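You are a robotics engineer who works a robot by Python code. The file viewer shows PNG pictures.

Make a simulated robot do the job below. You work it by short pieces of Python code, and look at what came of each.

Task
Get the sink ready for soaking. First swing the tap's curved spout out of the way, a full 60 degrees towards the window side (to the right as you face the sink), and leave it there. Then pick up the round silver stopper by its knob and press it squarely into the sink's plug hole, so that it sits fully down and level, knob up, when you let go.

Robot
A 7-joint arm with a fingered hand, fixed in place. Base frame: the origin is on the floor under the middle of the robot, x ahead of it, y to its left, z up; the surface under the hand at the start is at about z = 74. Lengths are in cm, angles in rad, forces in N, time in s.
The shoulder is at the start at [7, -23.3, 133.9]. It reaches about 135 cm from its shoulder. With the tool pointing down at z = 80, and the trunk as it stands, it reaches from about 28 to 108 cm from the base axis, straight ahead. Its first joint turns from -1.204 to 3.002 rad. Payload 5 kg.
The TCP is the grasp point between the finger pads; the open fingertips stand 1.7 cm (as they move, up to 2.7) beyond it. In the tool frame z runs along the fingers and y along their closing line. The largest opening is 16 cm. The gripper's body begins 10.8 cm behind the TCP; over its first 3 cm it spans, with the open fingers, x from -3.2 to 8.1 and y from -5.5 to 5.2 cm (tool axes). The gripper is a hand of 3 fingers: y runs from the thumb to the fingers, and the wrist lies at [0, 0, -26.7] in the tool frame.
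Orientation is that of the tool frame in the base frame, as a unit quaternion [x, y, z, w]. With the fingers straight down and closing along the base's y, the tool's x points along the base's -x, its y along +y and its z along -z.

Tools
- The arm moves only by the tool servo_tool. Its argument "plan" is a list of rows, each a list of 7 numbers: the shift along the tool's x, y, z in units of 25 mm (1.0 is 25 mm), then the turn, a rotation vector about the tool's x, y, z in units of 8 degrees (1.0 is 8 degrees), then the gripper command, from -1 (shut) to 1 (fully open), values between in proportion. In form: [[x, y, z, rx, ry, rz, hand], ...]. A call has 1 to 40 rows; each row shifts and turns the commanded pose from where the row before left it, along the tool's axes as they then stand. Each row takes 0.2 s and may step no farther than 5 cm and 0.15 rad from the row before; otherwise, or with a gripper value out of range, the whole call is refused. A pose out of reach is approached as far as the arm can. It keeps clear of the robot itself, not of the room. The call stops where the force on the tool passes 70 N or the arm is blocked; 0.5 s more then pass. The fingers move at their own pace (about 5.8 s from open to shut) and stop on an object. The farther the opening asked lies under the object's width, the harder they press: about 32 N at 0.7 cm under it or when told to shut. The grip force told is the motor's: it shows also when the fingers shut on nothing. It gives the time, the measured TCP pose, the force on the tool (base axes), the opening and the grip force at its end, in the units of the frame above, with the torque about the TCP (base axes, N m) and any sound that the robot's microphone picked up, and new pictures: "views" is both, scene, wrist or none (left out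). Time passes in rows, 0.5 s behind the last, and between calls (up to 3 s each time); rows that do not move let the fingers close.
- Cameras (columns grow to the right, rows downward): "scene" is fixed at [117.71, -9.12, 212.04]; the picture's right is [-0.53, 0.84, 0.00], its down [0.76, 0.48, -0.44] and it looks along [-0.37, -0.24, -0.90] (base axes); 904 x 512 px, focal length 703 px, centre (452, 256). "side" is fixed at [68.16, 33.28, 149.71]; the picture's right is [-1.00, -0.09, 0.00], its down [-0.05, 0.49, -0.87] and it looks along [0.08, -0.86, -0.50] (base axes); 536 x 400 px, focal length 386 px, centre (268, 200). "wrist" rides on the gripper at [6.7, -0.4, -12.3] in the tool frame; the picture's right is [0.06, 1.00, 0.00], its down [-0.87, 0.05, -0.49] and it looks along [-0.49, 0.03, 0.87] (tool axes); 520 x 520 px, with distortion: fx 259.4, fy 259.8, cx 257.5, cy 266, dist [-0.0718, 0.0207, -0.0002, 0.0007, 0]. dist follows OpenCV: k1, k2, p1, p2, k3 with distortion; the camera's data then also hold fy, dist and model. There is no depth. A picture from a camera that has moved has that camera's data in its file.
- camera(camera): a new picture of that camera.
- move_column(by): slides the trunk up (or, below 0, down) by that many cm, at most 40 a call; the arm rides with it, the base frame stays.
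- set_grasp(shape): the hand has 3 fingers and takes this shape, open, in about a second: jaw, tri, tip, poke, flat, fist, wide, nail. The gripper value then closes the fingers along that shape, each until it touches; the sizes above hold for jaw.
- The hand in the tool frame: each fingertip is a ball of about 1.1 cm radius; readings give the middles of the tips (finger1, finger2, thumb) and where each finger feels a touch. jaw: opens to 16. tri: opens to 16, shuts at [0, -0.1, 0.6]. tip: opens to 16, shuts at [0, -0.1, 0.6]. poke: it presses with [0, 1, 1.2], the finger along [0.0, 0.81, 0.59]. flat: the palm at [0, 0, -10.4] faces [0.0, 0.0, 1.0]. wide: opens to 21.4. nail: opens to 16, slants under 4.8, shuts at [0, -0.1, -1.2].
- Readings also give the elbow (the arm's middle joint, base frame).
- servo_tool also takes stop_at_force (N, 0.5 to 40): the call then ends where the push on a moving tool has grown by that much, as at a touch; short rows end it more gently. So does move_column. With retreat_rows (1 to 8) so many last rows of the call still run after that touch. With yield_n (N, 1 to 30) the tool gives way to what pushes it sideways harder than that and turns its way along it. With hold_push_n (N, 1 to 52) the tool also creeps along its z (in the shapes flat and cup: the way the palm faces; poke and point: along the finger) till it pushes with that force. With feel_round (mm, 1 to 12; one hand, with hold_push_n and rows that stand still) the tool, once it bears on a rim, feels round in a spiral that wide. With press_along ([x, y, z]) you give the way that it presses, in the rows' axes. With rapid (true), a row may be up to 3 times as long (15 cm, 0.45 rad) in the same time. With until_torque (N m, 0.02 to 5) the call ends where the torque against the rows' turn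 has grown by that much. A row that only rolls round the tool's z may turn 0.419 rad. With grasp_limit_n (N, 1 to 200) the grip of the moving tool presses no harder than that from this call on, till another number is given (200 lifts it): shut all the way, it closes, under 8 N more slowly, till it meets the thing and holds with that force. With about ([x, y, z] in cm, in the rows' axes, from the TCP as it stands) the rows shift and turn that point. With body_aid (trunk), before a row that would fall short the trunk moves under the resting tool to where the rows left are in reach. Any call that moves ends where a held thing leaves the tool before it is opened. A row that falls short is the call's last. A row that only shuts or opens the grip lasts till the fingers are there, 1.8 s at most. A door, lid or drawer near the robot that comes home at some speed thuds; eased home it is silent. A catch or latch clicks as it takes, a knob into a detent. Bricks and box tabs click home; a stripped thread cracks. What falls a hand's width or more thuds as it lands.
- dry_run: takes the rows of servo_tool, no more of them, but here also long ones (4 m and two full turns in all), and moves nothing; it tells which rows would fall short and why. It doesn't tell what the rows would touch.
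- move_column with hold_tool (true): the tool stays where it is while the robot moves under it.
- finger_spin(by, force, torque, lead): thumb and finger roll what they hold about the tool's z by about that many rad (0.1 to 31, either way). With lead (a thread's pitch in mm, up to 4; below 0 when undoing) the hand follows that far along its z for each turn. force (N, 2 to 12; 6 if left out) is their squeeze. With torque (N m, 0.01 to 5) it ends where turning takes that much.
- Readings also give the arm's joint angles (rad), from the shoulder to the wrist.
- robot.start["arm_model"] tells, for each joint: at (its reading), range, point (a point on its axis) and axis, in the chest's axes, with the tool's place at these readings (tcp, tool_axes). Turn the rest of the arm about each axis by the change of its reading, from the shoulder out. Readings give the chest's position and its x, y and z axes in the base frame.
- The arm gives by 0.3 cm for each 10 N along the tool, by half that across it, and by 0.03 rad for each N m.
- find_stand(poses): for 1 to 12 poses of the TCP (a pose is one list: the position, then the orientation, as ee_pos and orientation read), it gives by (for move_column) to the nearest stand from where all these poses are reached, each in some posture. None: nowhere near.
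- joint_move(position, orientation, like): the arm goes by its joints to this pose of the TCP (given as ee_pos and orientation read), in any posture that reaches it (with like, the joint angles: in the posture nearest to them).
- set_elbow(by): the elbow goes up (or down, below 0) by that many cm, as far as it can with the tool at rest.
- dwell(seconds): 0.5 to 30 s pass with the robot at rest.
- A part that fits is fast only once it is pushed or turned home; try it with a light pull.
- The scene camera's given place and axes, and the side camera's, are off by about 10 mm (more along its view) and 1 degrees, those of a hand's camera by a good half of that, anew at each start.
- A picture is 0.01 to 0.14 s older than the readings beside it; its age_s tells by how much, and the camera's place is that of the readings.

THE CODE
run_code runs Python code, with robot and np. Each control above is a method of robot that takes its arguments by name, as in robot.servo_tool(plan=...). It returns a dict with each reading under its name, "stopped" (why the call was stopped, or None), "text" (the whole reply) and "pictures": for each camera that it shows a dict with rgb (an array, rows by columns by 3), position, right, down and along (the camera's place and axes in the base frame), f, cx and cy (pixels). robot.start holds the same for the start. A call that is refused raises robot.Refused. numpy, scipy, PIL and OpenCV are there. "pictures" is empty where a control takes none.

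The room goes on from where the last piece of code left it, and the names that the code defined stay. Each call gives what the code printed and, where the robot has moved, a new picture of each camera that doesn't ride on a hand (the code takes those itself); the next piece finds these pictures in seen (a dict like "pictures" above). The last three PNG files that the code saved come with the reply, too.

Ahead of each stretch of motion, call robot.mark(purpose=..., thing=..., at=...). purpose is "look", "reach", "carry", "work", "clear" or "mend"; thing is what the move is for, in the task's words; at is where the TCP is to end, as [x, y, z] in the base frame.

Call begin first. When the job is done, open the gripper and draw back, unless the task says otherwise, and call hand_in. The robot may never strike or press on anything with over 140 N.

Request:
begin()

```text
The code runs in /workdir/runs/start0.
t: 0.0
ee_pos: [68.9, -40.9, 130.74]
orientation: [0.0, 1.0, 0.0, -0.001]
force: [-0.3, -0.5, 0.4]
wrist_torque: [-0.02, 0.01, -0.01]
finger_gap: 15.99
gripper_force: 0.0
shape: jaw
fingertips: [[1.51, 9.02, 0.66], [-1.5, 9.06, 0.67], [-0.05, -9.23, 0.44]]
joint angles: [-0.386, 2.489, 0.459, 1.868, -1.152, 0.74, 0.862]
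elbow: [27.45, -55.93, 175.09]
trunk travel left (down, up): [-72.9, 21.1]
chest position: [0.37, -0.58, 133.88]
chest axes: [[1.0, 0.0002, -0.0034], [-0.0002, 1.0, 0.0045], [0.0034, -0.0045, 1.0]]
at 0 s; pictures: scene, side
```

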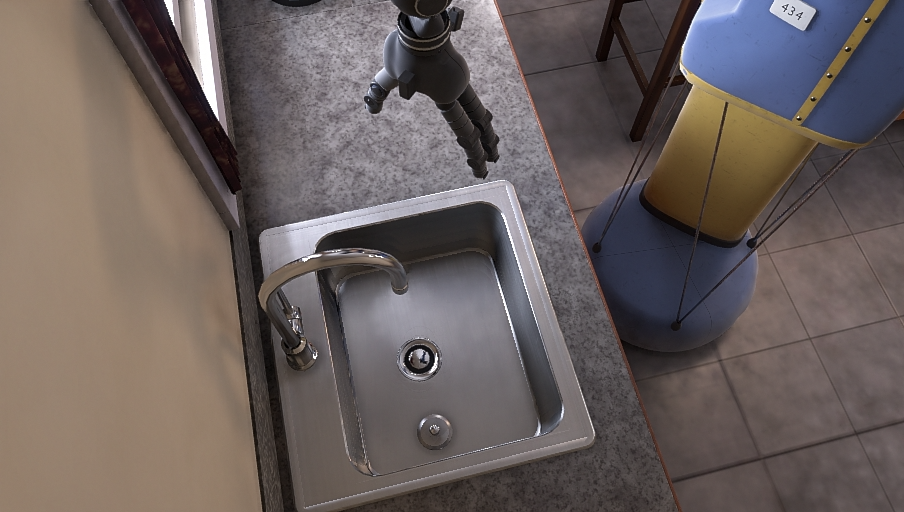

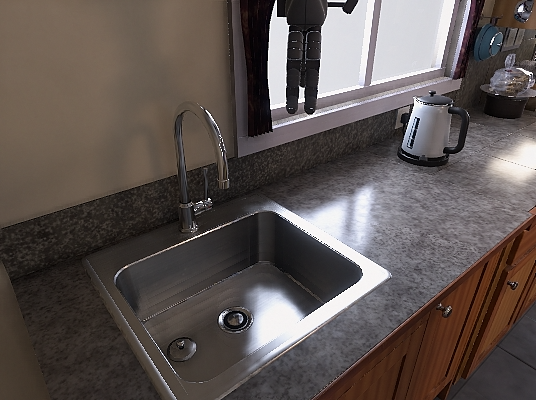

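```python
import numpy as np, cv2
from PIL import Image
print(robot.start.keys())
print(robot.start['text'])
print(robot.start['arm_model'])
P={}
for c in ['scene','side','wrist']:
    r=robot.camera(camera=c)
    p=r['pictures'][c]
    P[c]=p
    print(c,{k:v for k,v in p.items() if k!='rgb'})
def crop(p,box,s,name):
    im=Image.fromarray(np.asarray(p['rgb']).astype(np.uint8)).crop(box)
    im=im.resize((int(im.width*s),int(im.height*s)),Image.LANCZOS); im.save(name)
crop(P['scene'],(240,170,620,512),3,'a.png')
crop(P['side'],(70,80,400,400),3.5,'b.png')
crop(P['wrist'],(0,0,520,520),2,'c.png')
```

```text
dict_keys(['stopped', 'text', 't', 'ee_pos', 'orientation', 'force', 'wrist_torque', 'finger_gap', 'gripper_force', 'shape', 'fingertips', 'joint angles', 'elbow', 'trunk travel left (down, up)', 'chest position', 'chest axes', 'pictures', 'arm_model'])
t: 0.0
ee_pos: [68.9, -40.9, 130.74]
orientation: [0.0, 1.0, 0.0, -0.001]
force: [-0.3, -0.5, 0.4]
wrist_torque: [-0.02, 0.01, -0.01]
finger_gap: 15.99
gripper_force: 0.0
shape: jaw
fingertips: [[1.51, 9.02, 0.66], [-1.5, 9.06, 0.67], [-0.05, -9.23, 0.44]]
joint angles: [-0.386, 2.489, 0.459, 1.868, -1.152, 0.74, 0.862]
elbow: [27.45, -55.93, 175.09]
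trunk travel left (down, up): [-72.9, 21.1]
chest position: [0.37, -0.58, 133.88]
chest axes: [[1.0, 0.0002, -0.0034], [-0.0002, 1.0, 0.0045], [0.0034, -0.0045, 1.0]]
{'at': [-0.38624, 2.48814, 0.45902, 1.86733, -1.15279, 0.74072, 0.86167], 'range': [[-1.15192, 2.96706], [-0.40143, 2.56563], [-2.56563, 2.56563], [0.03491, 2.51327], [-1.46608, 1.46608], [-2.00713, 2.00713], [-3.00197, 3.00197]], 'point': [[6.54, -13.92, 0.14], [6.54, -22.72, 0.18], [11.54, -32.9, 12.63], [26.71, -55.35, 41.37], [62.95, -35.39, 31.26], [67.81, -39.58, 24.37], [67.85, -39.62, 18.87]], 'axis': [[0.0, -1.0, 0.0045], [-0.9276, 0.0017, 0.3736], [0.2966, -0.6046, 0.7392], [-0.2075, 0.7148, 0.6678], [0.556, -0.4755, 0.6817], [0.6513, 0.7588, -0.0019], [0.0058, -0.0075, -1.0]], 'slides': [False, False, False, False, False, False, False], 'tcp': [67.97, -39.78, -2.3], 'tool_axes': [[-1.0, 0.0001, -0.0058], [0.0002, 1.0, -0.0075], [0.0058, -0.0075, -1.0]]}
scene {'position': array([117.71,  -9.12, 212.04]), 'right': array([-0.5347,  0.845 ,  0.    ]), 'down': array([ 0.7582,  0.4798, -0.4414]), 'along': array([-0.373 , -0.236 , -0.8973]), 'f': 703.4, 'cx': 452.0, 'cy': 256.0, 'age_s': 0.116}
side {'position': array([ 68.16,  33.28, 149.71]), 'right': array([-0.9959, -0.0909,  0.    ]), 'down': array([-0.0451,  0.494 , -0.8683]), 'along': array([ 0.0789, -0.8647, -0.4961]), 'f': 386.2, 'cx': 268.0, 'cy': 200.0, 'age_s': 0.08}
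wrist {'position': array([ 62.31, -41.42, 143.08]), 'right': array([-0.0621,  0.9981,  0.0037]), 'down': array([0.8695, 0.0523, 0.4911]), 'along': array([ 0.4899,  0.0337, -0.8712]), 'f': 259.4, 'cx': 257.5, 'cy': 266.0, 'fy': 259.8, 'dist': array([-0.0718,  0.0207, -0.0002,  0.0007,  0.    ]), 'model': 'radial', 'age_s': 0.023}
at 0 s; pictures: a.png, b.png, c.png
```

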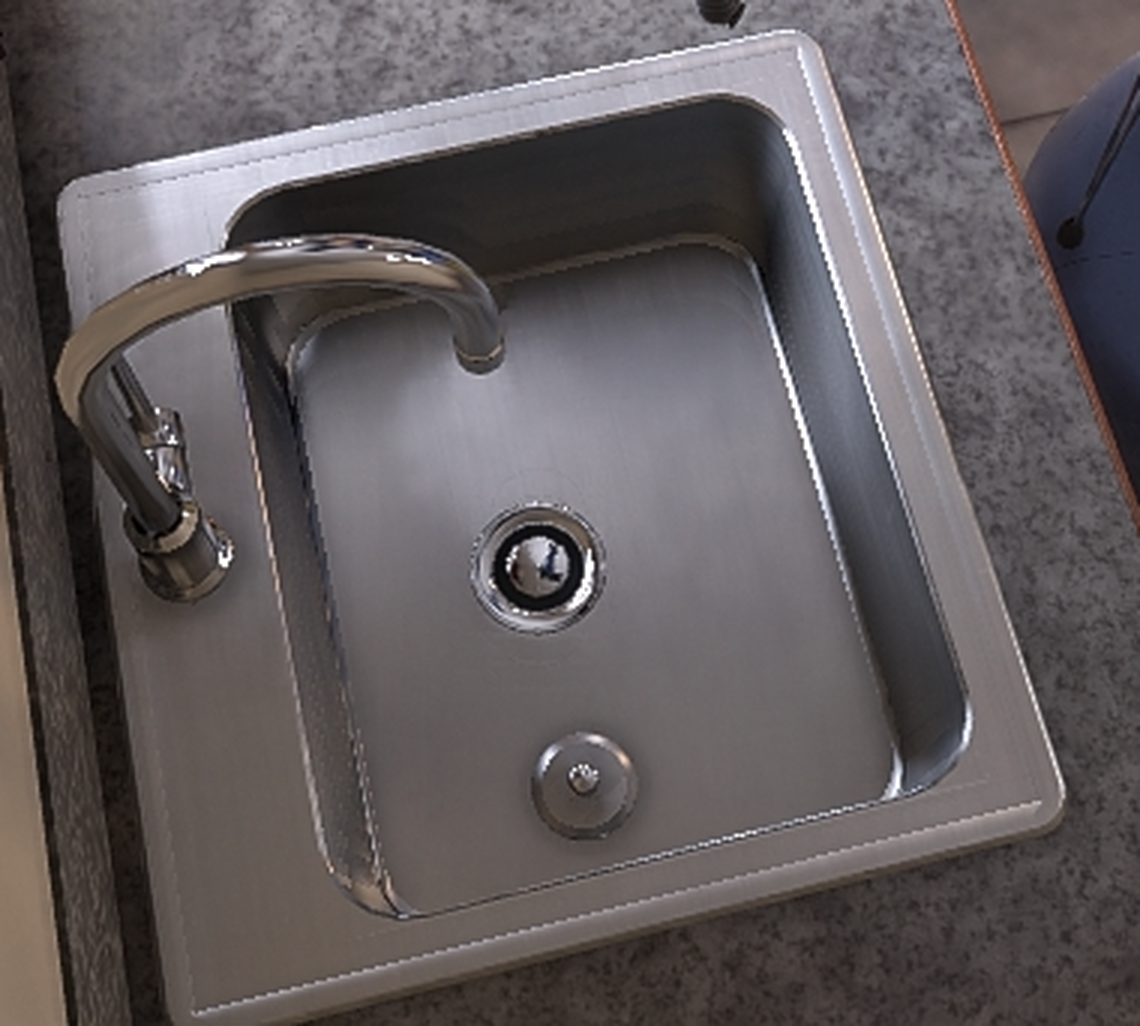

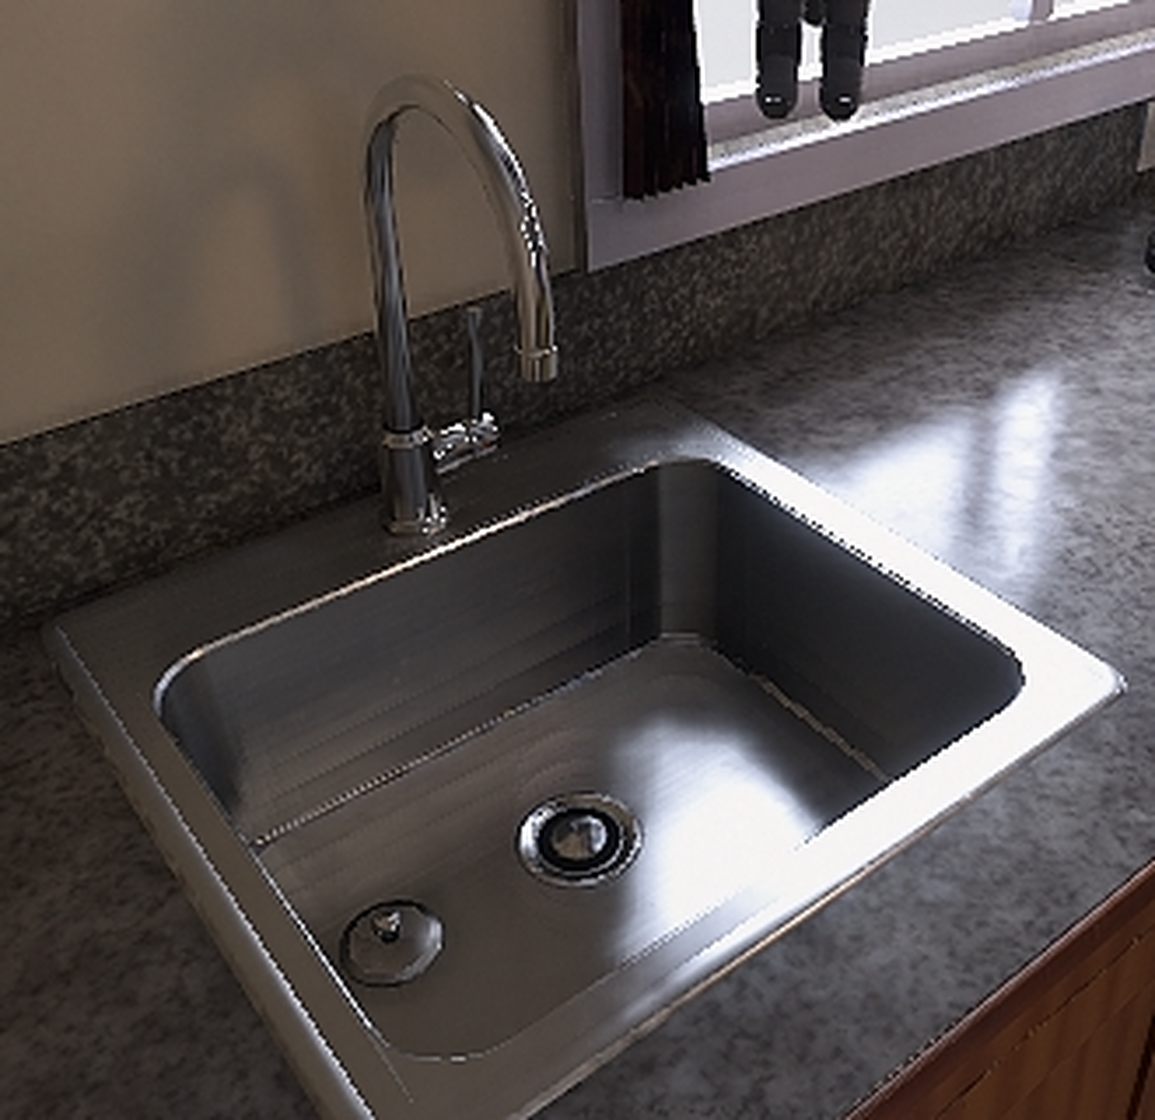

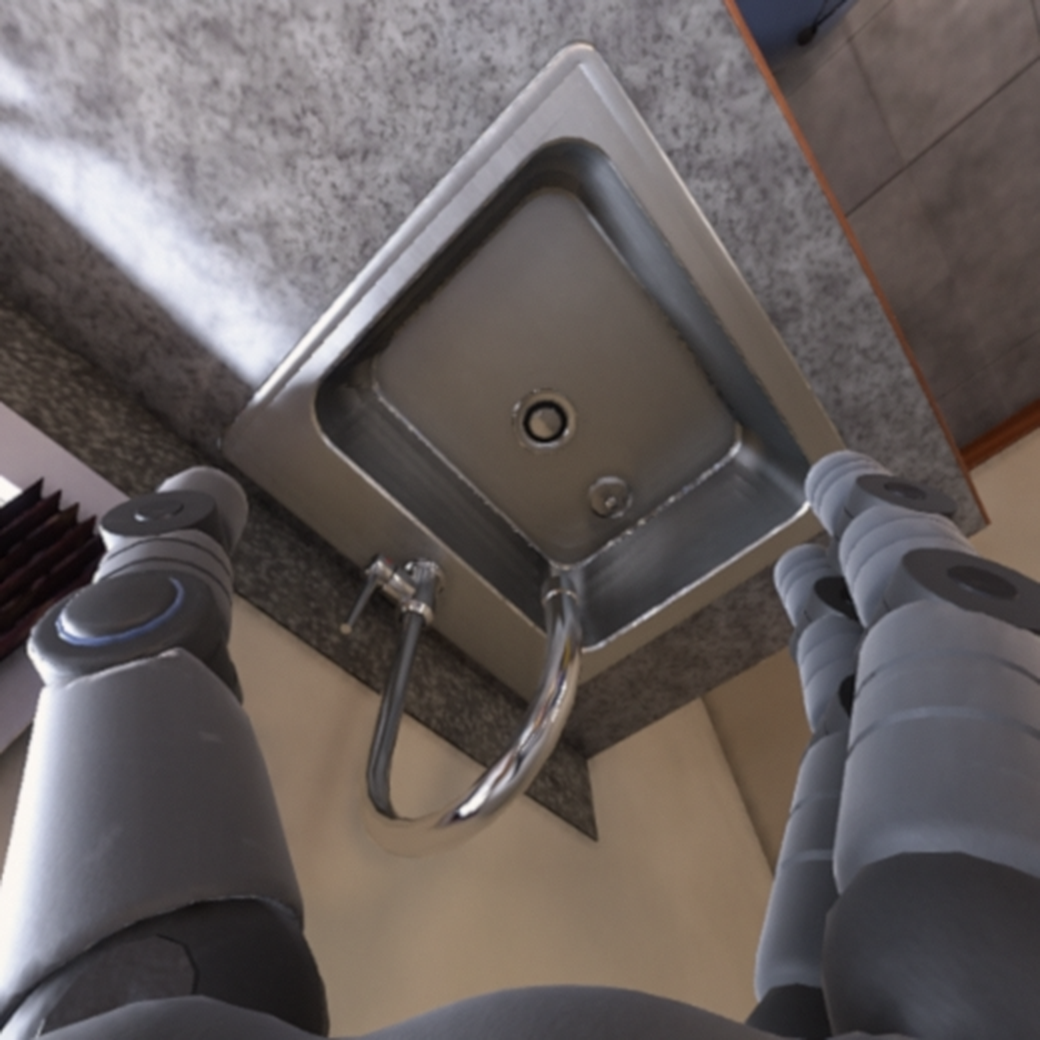

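```python
from scipy.spatial.transform import Rotation as Rot
from scipy.optimize import least_squares
def ray(p,uv):
    if 'dist' in p:
        K=np.array([[p['f'],0,p['cx']],[0,p['fy'],p['cy']],[0,0,1]])
        x,y=cv2.undistortPoints(np.array([[uv]],float),K,np.array(p['dist'],float))[0,0]
    else:
        x,y=(uv[0]-p['cx'])/p['f'],(uv[1]-p['cy'])/p['f']
    d=x*np.array(p['right'])+y*np.array(p['down'])+np.array(p['along'])
    return np.array(p['position'],float),d/np.linalg.norm(d)
def proj(p,X):
    X=np.atleast_2d(X)-p['position']
    c=np.stack([X@p['right'],X@p['down'],X@p['along']],1)
    x,y=c[:,0]/c[:,2],c[:,1]/c[:,2]
    if 'dist' in p:
        k1,k2,p1,p2,k3=p['dist']; r2=x*x+y*y; g=1+k1*r2+k2*r2*r2+k3*r2**3
        x,y=x*g+2*p1*x*y+p2*(r2+2*x*x),y*g+p1*(r2+2*y*y)+2*p2*x*y
    return np.stack([p['cx']+p['f']*x,p['cy']+p.get('fy',p['f'])*y],1).squeeze()
def tri(obs):
    A=np.zeros((3,3));b=np.zeros(3)
    for p,uv in obs:
        o,d=ray(p,uv);M=np.eye(3)-np.outer(d,d);A+=M;b+=M@o
    X=np.linalg.solve(A,b)
    return X,[np.round(proj(p,X)-uv,1) for p,uv in obs]
def onz(p,uv,z):
    o,d=ray(p,uv);return o+d*(z-o[2])/d[2]
S=lambda x,y:(240+x/3,170+y/3)
D=lambda x,y:(70+x/3.5,80+y/3.5)
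W=lambda x,y:(x/2,y/2)
F={'drain':(S(538,568),D(580,839),W(545,421)),
'knob':(S(583,775),D(387,920),W(611,503)),
'nozzle':(S(480,362),D(540,376),W(560,580)),
'collar':(S(160,520),D(405,435),W(416,610)),
'base':(S(188,565),D(416,520),W(424,578)),
}
for k,v in F.items():
    X,e=tri(list(zip([P['scene'],P['side'],P['wrist']],v)));print(k,X.round(2),e)
crop(P['scene'],(385,325,475,465),8,'a.png')
crop(P['side'],(155,295,270,375),10,'b.png')
crop(P['wrist'],(160,180,330,440),4,'c.png')
```

```text
drain [ 83.39 -36.96  74.  ] [array([7.3, 2.5]), array([-1.8, -1.9]), array([-4.4, -0.8])]
knob [ 94.11 -26.51  76.65] [array([6.8, 3.1]), array([-0.2, -2.4]), array([-3.7, -0.2])]
nozzle [ 84.45 -37.94 111.4 ] [array([ 9.8, -0.2]), array([-2.2,  0.1]), array([-9.2,  2.1])]
collar [ 98.14 -51.41  98.53] [array([9.4, 1.1]), array([-2.5,  0.5]), array([-7.4,  1.4])]
base [ 98.32 -51.3   91.28] [array([7.7, 0.6]), array([-3.5, -0.5]), array([-5.4, -0.8])]
at 0 s; pictures: a.png, b.png, c.png
```

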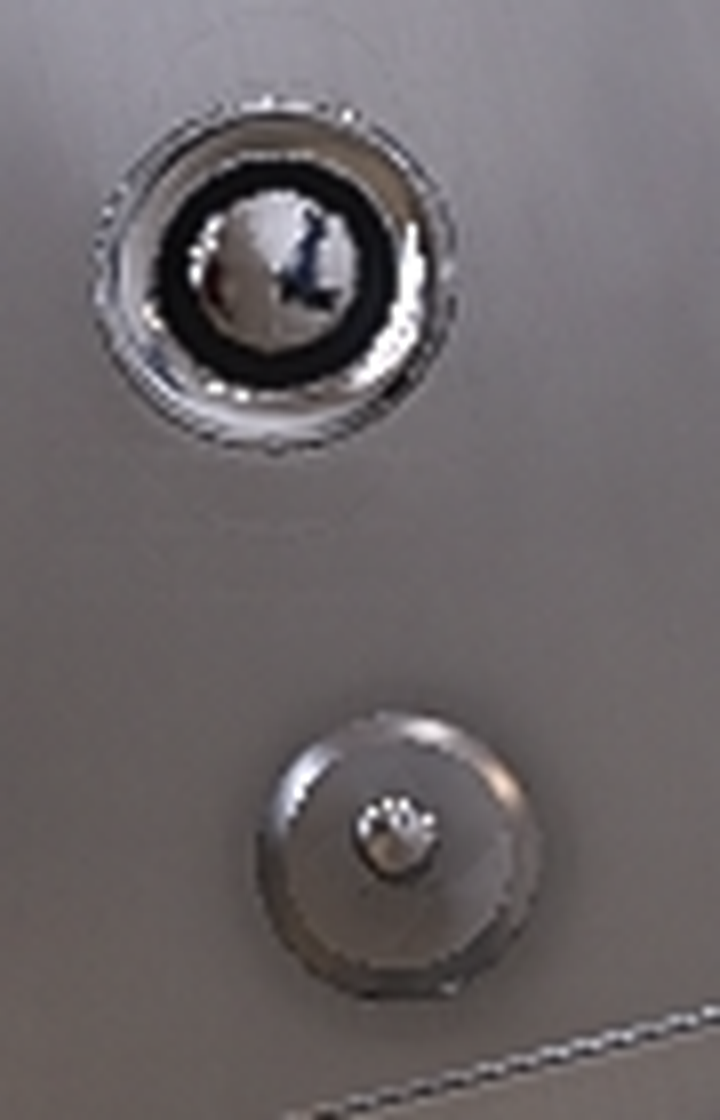

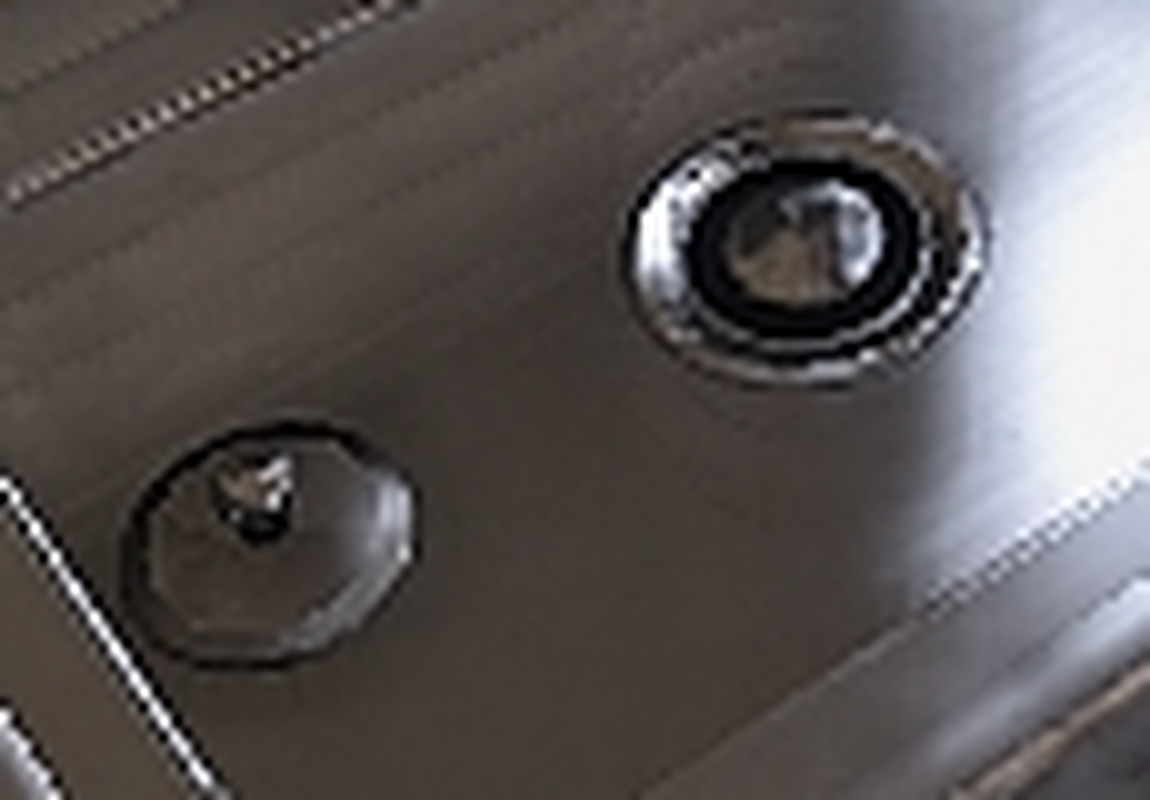

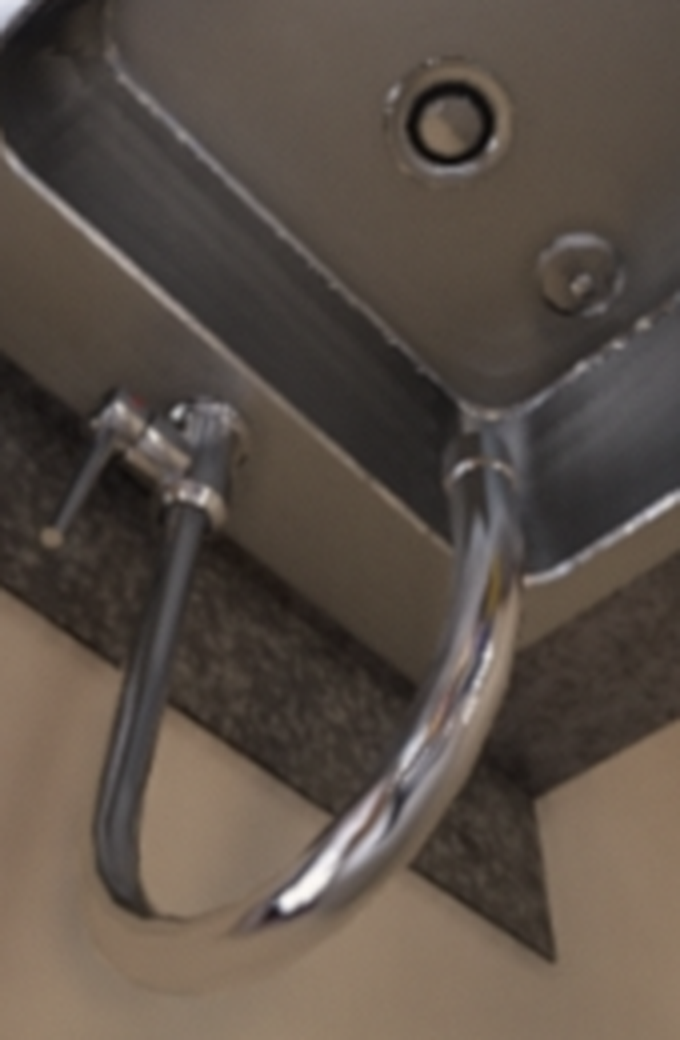

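```python
r0=robot.start
def pose(r): return np.array(r['ee_pos'],float),Rot.from_quat(r['orientation'])
p0,R0=pose(r0)
tips=p0+R0.apply(np.array(r0['fingertips']))
print(tips)
for c in P: print(c,proj(P[c],tips))
crop(P['scene'],(340,0,520,200),5,'a.png')
crop(P['side'],(160,0,370,245),4.5,'b.png')
crop(P['scene'],(245,230,425,385),6,'c.png')
```

```text
[[ 67.38868302 -31.88       130.08302132]
 [ 70.398657   -31.84       130.06700134]
 [ 68.9491199  -50.13       130.29990088]]
scene [[507.26466655 163.12138321]
 [496.42695763 178.86158866]
 [392.36372269 113.06336066]]
side [[307.14182476 111.59774407]
 [289.51644066 111.28393425]
 [300.07979089  84.88832111]]
wrist [[421.28536461 239.69725966]
 [404.02736562 284.59596669]
 [ 93.7769344  248.787091  ]]
at 0 s; pictures: a.png, b.png, c.png
```

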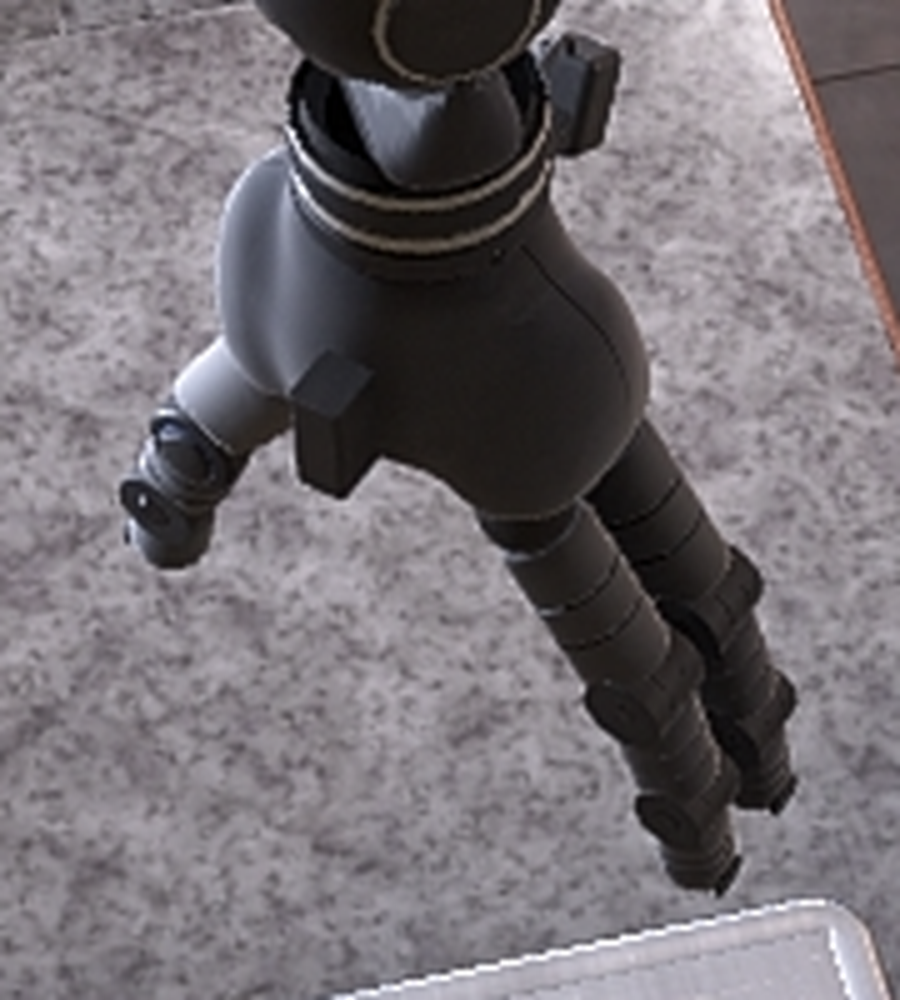

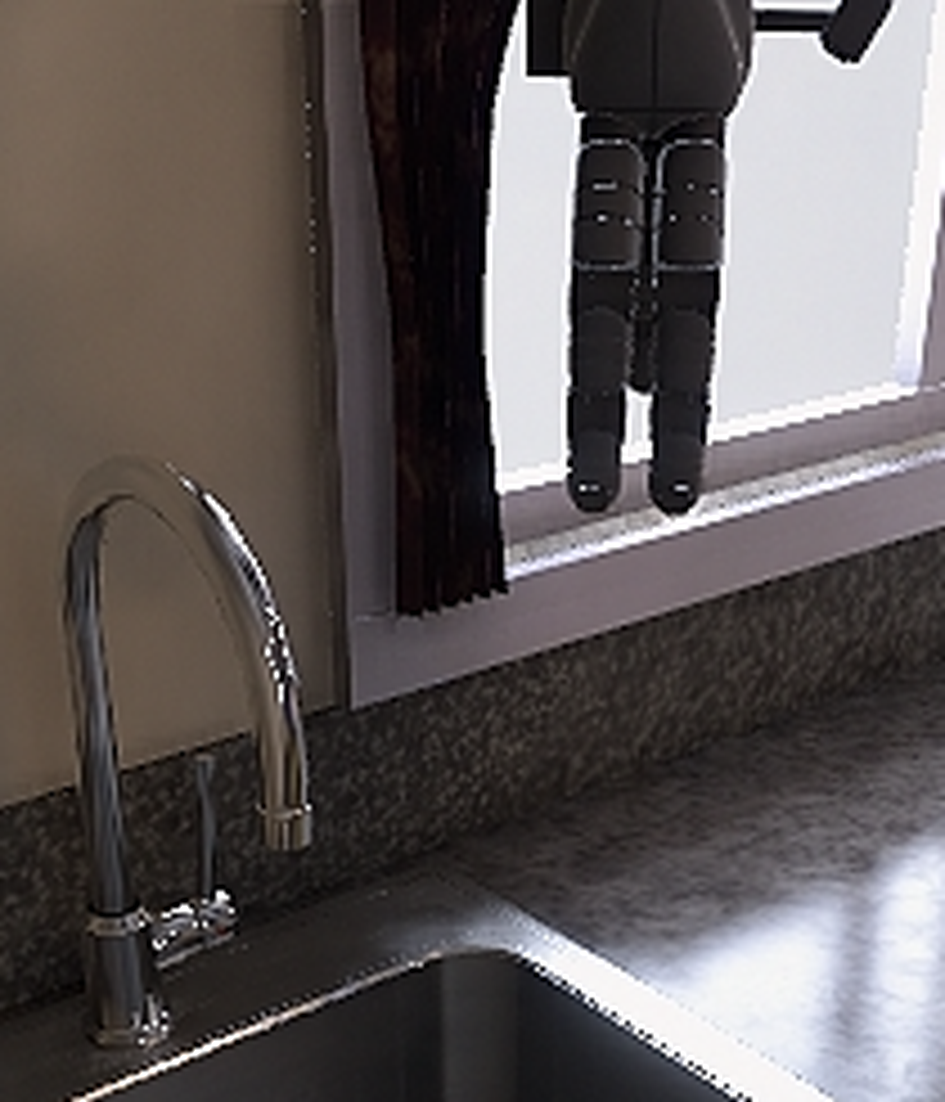

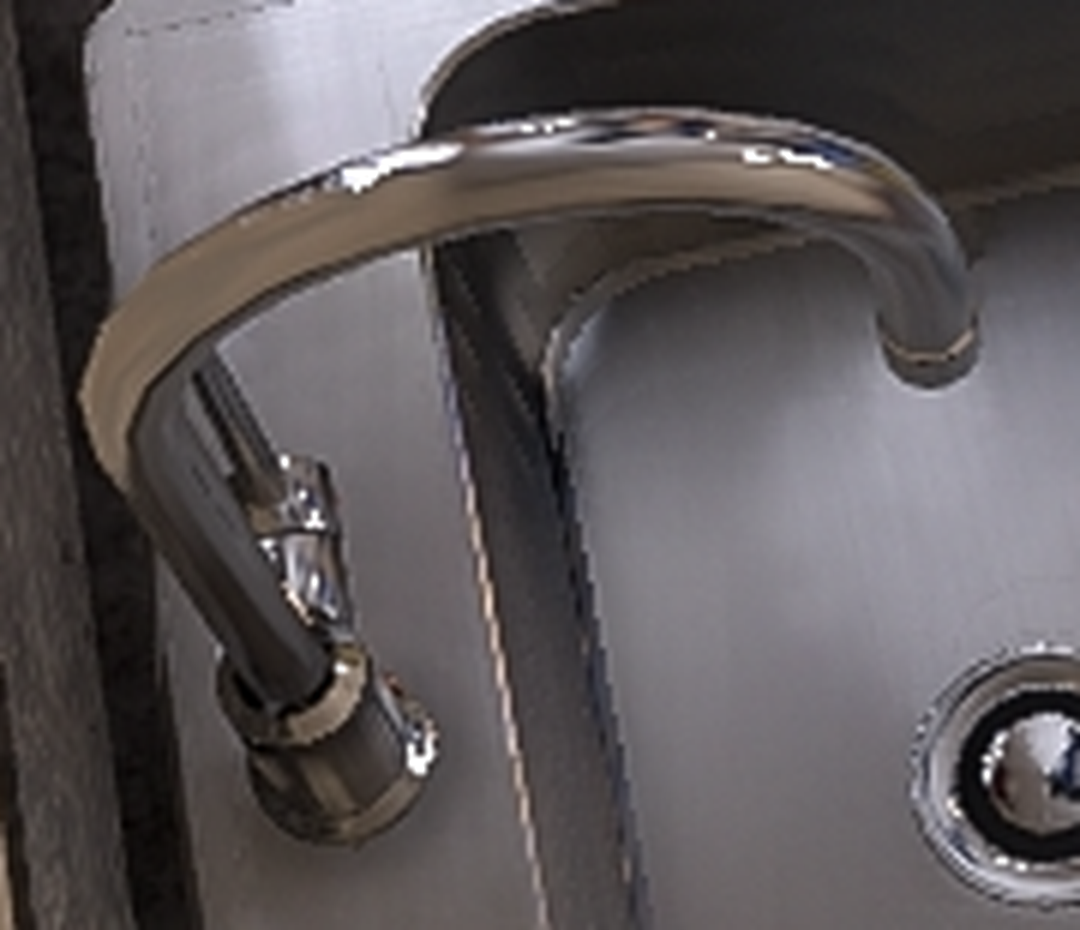

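```python
def adj(p,v):
    q=dict(p);R=Rot.from_rotvec(v[3:6])
    q['position']=np.array(p['position'])+v[:3]
    for k in['right','down','along']: q[k]=R.apply(p[k])
    return q
F={'drain':{'scene':(385+277/8,325+274/8),'side':(155+805/10,295+249/10),'wrist':(160+450/4,180+122/4)},
'knob':{'scene':(385+396/8,325+834/8),'side':(155+254/10,295+485/10),'wrist':(160+582/4,180+287/4)},
'disc':{'scene':(385+399/8,325+856/8),'side':(155+271/10,295+545/10),'wrist':(160+580/4,180+275/4)},
'nozring':{'scene':(245+928/6,230+322/6),'side':(160+287/4.5,808/4.5),'wrist':(160+481/4,180+483/4)},
'collar':{'scene':(245+290/6,230+680/6),'side':(160+117/4.5,914/4.5),'wrist':(160+192/4,180+506/4)},
'base':{'scene':(245+343/6,230+755/6),'side':(160+131/4.5,1028/4.5),'wrist':(160+207/4,180+435/4)},
'lever':{'side':(160+205/4.5,760/4.5),'wrist':(160+51/4,180+537/4)},
}
known=[('scene',tips[0],(492,157)),('scene',tips[1],(479.4,172.2)),('scene',tips[2],(374.4,106.6)),
('side',tips[0],(310,108.7)),('side',tips[1],(291.8,108.2)),('side',tips[2],(302.7,82.2))]
names=list(F);cams=['scene','side','wrist']
X0=np.array([tri([(P[c],uv) for c,uv in F[n].items()])[0] for n in names])
def res(v):
    Q={c:adj(P[c],v[6*i:6*i+6]) for i,c in enumerate(cams)}
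    X=v[18:].reshape(-1,3);r=[]
    for i,c in enumerate(cams):
        s=.55 if c=='wrist' else 1
        r+=list(v[6*i:6*i+3]/(0.8*s))+list(v[6*i+3:6*i+6]/(0.012*s))
    for n,x in zip(names,X):
        for c,uv in F[n].items(): r+=list((proj(Q[c],x)-uv)/0.7)
    for c,x,uv in known: r+=list((proj(Q[c],x)-uv)/1.2)
    r+=list((X[4,:2]-X[5,:2])/0.1)
    return np.array(r)
s=least_squares(res,np.r_[np.zeros(18),X0.ravel()])
print(s.cost,s.x[:18].reshape(3,6).round(3))
Q={c:adj(P[c],s.x[6*i:6*i+6]) for i,c in enumerate(cams)}
XX=dict(zip(names,s.x[18:].reshape(-1,3)))
for n in names: print(n,XX[n].round(2))
def rect(p,z,x0,x1,y0,y1,res):
    xs=np.arange(x0,x1,res);ys=np.arange(y1,y0,-res)
    gx,gy=np.meshgrid(xs,ys)
    uv=proj(p,np.stack([gx.ravel(),gy.ravel(),np.full(gx.size,z)],1))-0.5
    return cv2.remap(np.asarray(p['rgb']).astype(np.uint8),uv[:,0].reshape(gx.shape).astype(np.float32),uv[:,1].reshape(gx.shape).astype(np.float32),cv2.INTER_CUBIC)
for c,n in zip(cams,'abc'): Image.fromarray(rect(Q[c],XX['base'][2]-0.3,20,130,-100,10,0.11)).save(n+'.png')
```

```text
11.173683613537953 [[-0.835  0.51  -0.42   0.011 -0.005 -0.016]
 [-0.297  0.179 -0.343  0.002  0.004  0.013]
 [-0.415 -0.391  0.192  0.002  0.004 -0.004]]
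drain [ 83.13 -35.9   73.29]
knob [ 94.04 -25.45  75.66]
disc [ 94.   -25.37  73.63]
nozring [ 84.32 -37.03 113.  ]
collar [ 97.88 -50.5   98.3 ]
base [ 97.86 -50.51  90.87]
lever [ 93.26 -55.28 106.48]
at 0 s; pictures: a.png, b.png, c.png
```

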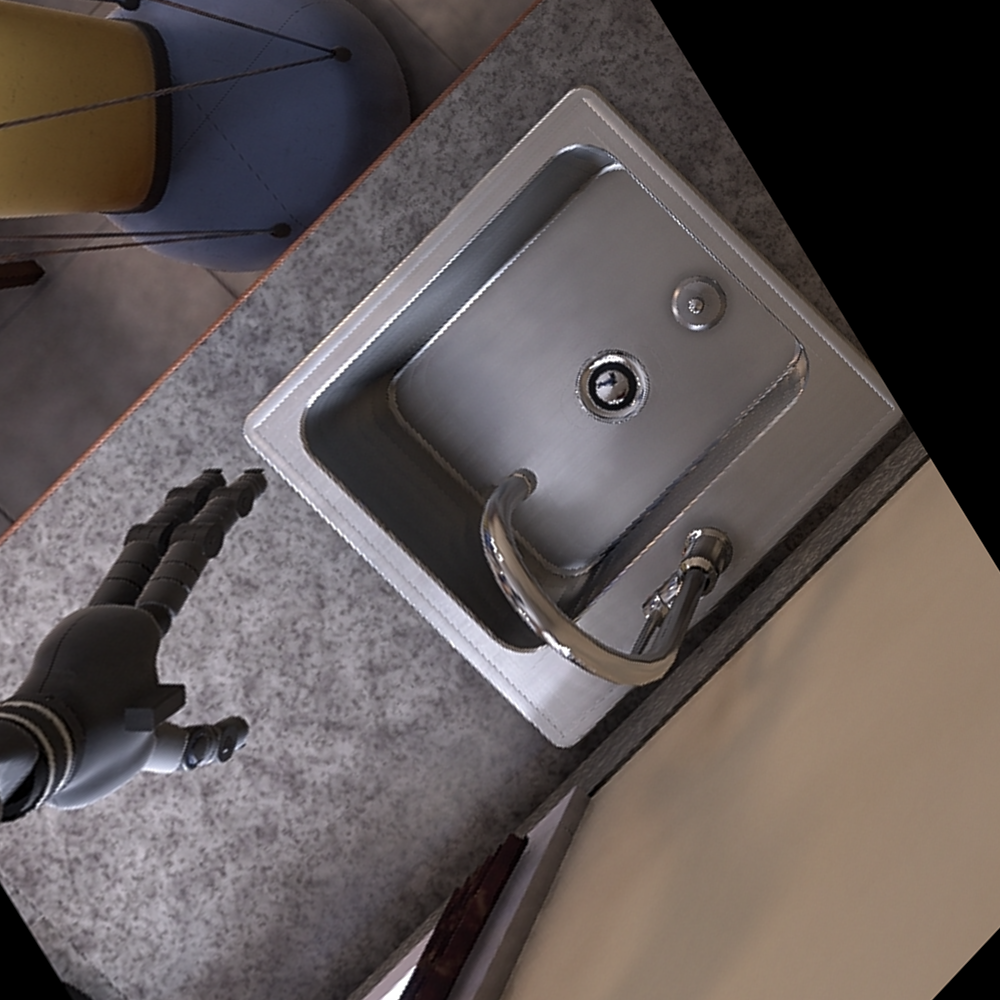

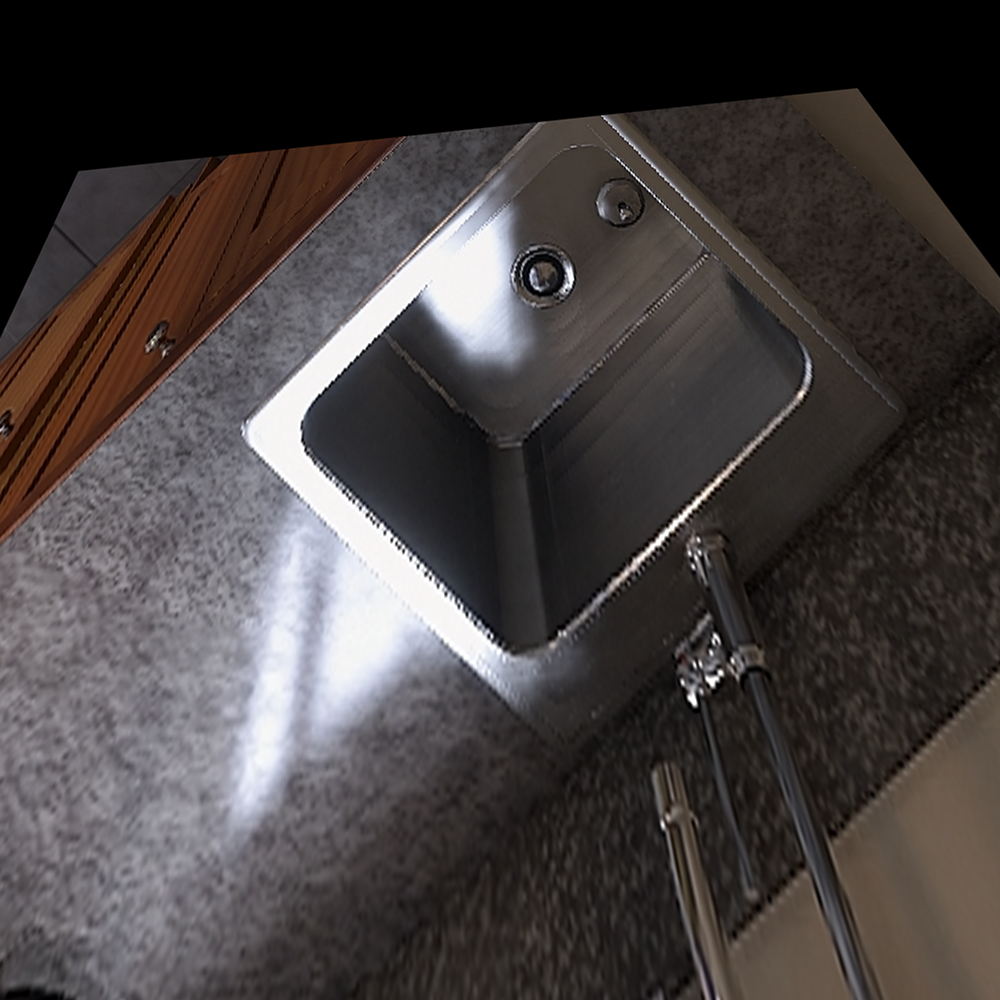

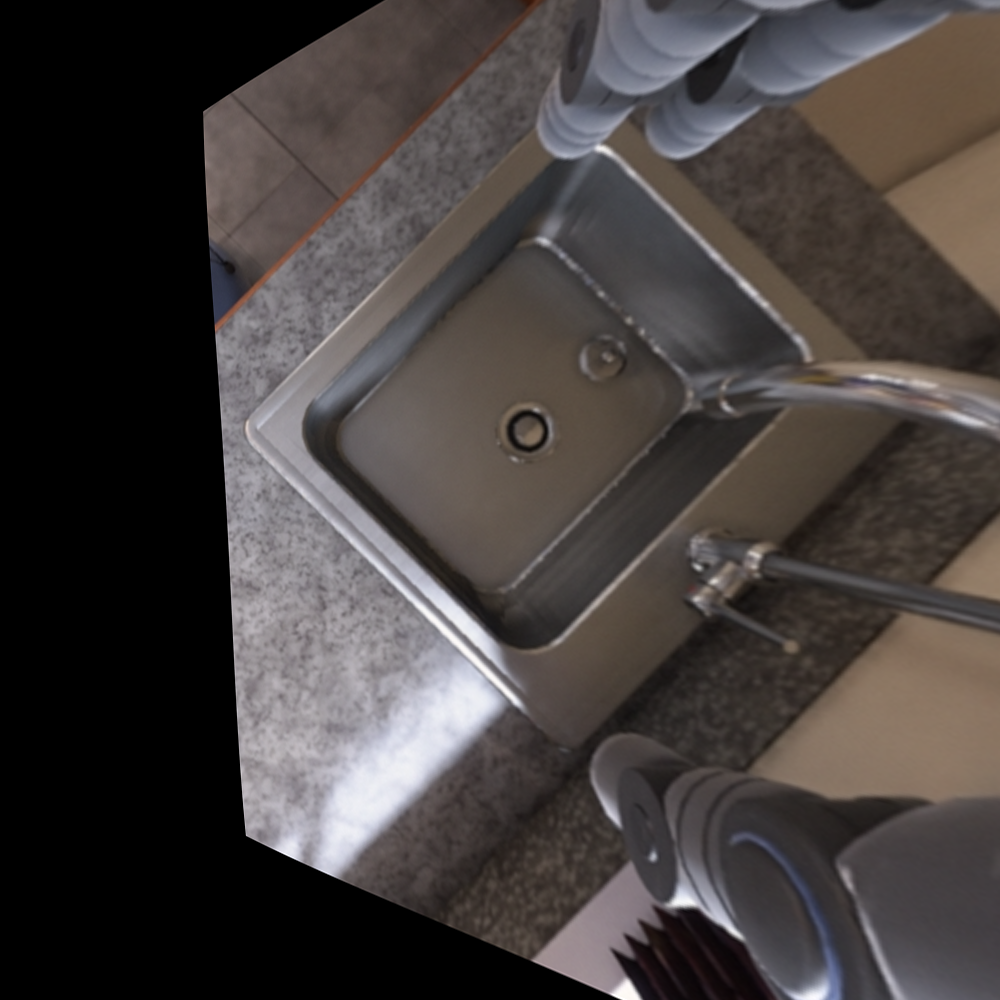

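```python
piv=np.r_[XX['collar'][:2],0]
U=np.array([1,1,0])/2**.5;N=np.array([-1,1,0])/2**.5
def sk(X): return np.round([(X-piv)@U,(X-piv)@N,X[2]],2)
def onplane(p,uv,o0,n):
    o,d=ray(p,uv);return o+d*((o0-o)@n)/(d@n)
for q in [(200,560),(120,400),(180,310),(300,228),(450,185),(600,160),(750,162),(850,190),(910,250)]:
    print('scene',sk(onplane(Q['scene'],(245+q[0]/6,230+q[1]/6),piv,U)))
for q in [(145,690),(116,850),(135,935),(190,955),(280,915),(380,830),(450,720),(485,600)]:
    print('wrist',sk(onplane(Q['wrist'],(160+q[0]/4,180+q[1]/4),piv,U)))
for n in XX: print(n,sk(XX[n]))
X,e=tri([(Q['side'],(249,136)),(Q['scene'],(234,192))]);print('curtain',sk(X),e)
X,e=tri([(Q['side'],(238,157.5)),(Q['scene'],(238,229))]);print('frame',sk(X),e)
X,e=tri([(Q['side'],(273,131)),(Q['wrist'],(21,240))]);print('curtain r',sk(X),e)
print('curt front',sk(onz(Q['scene'],(242,190),X[2])))
for uv in [(320,262),(350,240)]: print('floor left',sk(onz(Q['wrist'],uv,74)))
print('diam',np.linalg.norm(onz(Q['scene'],(385+257/8,325+856/8),73.6)-onz(Q['scene'],(385+542/8,325+856/8),73.6)))
print('knob',np.linalg.norm(onz(Q['scene'],(385+355/8,325+834/8),75.6)-onz(Q['scene'],(385+438/8,325+834/8),75.6)))
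for a,b in [(95,460),(155,400),(192,362)]: print('drain',np.linalg.norm(onz(Q['scene'],(385+a/8,325+274/8),73.3)-onz(Q['scene'],(385+b/8,325+274/8),73.3)))
```

```text
scene [ -0.    -0.5  108.11]
scene [-0.000e+00 -9.000e-02  1.188e+02]
scene [  0.     2.24 122.9 ]
scene [ -0.     5.54 125.72]
scene [ -0.     9.01 126.27]
scene [ -0.    12.36 125.94]
scene [  0.    15.61 124.25]
scene [  0.    17.75 121.69]
scene [ -0.    18.92 117.66]
wrist [  0.     0.22 111.22]
wrist [  0.     0.96 119.42]
wrist [ -0.     3.3  123.62]
wrist [ -0.     6.4  125.46]
wrist [ -0.    10.3  125.74]
wrist [ -0.    14.17 124.78]
wrist [ -0.    16.91 122.44]
wrist [ -0.    18.63 118.66]
drain [-0.12 20.75 73.29]
knob [14.99 20.43 75.66]
disc [15.03 20.51 73.63]
nozring [-7.000e-02  1.911e+01  1.130e+02]
collar [ 0.   0.  98.3]
base [-2.000e-02  1.000e-02  9.087e+01]
lever [ -6.65  -0.12 106.48]
curtain [-24.    -4.31 110.16] [array([ 0.1, -0. ]), array([-0. ,  0.2])]
frame [-20.71  -5.66 103.84] [array([-0.3,  0.2]), array([ 0.1, -0.5])]
curtain r [-31.28  -2.54 110.6 ] [array([-0.4, -0.3]), array([ 0.2, -1. ])]
curt front [-23.82  -2.88 110.6 ]
floor left [21.53 21.3  74.  ]
floor left [21.43 32.14 74.  ]
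diam 6.919785438404447
knob 1.9893482751917133
drain 9.28999512593845
drain 6.235749974054683
drain 4.326841449277667
at 0 s; pictures: none, as the robot has not moved
```

```python
from scipy.spatial.transform import Slerp
from scipy.interpolate import CubicSpline
def Ry(a):
    a=np.radians(a);return Rot.from_matrix(np.array([[np.cos(a),np.sin(a),0],[np.sin(a),-np.cos(a),0],[0,0,-1]]).T)
G=lambda gap:float(np.clip(gap/8-1,-1,1))
def rows(p,R,seq):
    out=[]
    for q,Rq,g in seq:
        out.append([*map(float,R.inv().apply(q-p)/2.5),*map(float,(R.inv()*Rq).as_rotvec()/np.radians(8)),g]);p,R=q,Rq
    return out
def bez(pts,Ra,Rb,n,g,ease=True):
    sl=Slerp([0,1],Rot.concatenate([Ra,Rb]));seq=[]
    for i in range(1,n+1):
        t=i/n
        if ease: t=0.35*t+0.65*(3*t*t-2*t**3)
        t=min(t,1.0)
        c=[np.array(x,float) for x in pts]
        while len(c)>1: c=[a*(1-t)+b*t for a,b in zip(c,c[1:])]
        seq.append((c[0],sl(t),g))
    return seq
def arc(a,r,z): return np.array([piv[0]+r*np.cos(np.radians(a)),piv[1]+r*np.sin(np.radians(a)),z])
rg=11.5
s1=bez([p0,p0+[6,0,4],arc(135,rg,137),arc(135,rg,131.5)],R0,Ry(135),14,G(7))
s2=[(arc(135,rg,125.8),Ry(135),G(7))]+[(arc(a,rg,125.8),Ry(a),G(2)) for a in np.linspace(135,198,8)[1:]]
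s3=[(arc(198,rg,133),Ry(198),0),(np.array([90,-30,125.]),Ry(215),0),(np.array([92,-27,100.]),Ry(225),0),(np.array([94,-25.4,85.]),Ry(225),0),(np.array([94,-25.4,76.]),Ry(225),0),(np.array([83.1,-35.9,75.]),Ry(225),0)]
print(robot.dry_run(plan=rows(p0,R0,s1+s2+s3))['text'])
print(robot.find_stand(poses=[[*map(float,q),*map(float,R.as_quat())] for q,R,g in [s2[0],s2[-1]]+s3])['text'])
```

```text
would fall short: row 9, 10, 11, 12, 13, 14, 15, 24, 25, 26, 27, 28 (row 9: joint 2, 5 at its end (1 is at the shoulder); short by 2.2 cm and 0.07 rad; another posture of the arm reaches the last pose; with body_aid the robot looks for a place from which the rows are in reach)
fingertips at the last pose, as now bent (base frame): [[75.6, -30.6, 74.4], [77.7, -28.5, 74.4], [89.5, -42.4, 74.7]]
by: 0.0
at 0 s; pictures: scene, side
```

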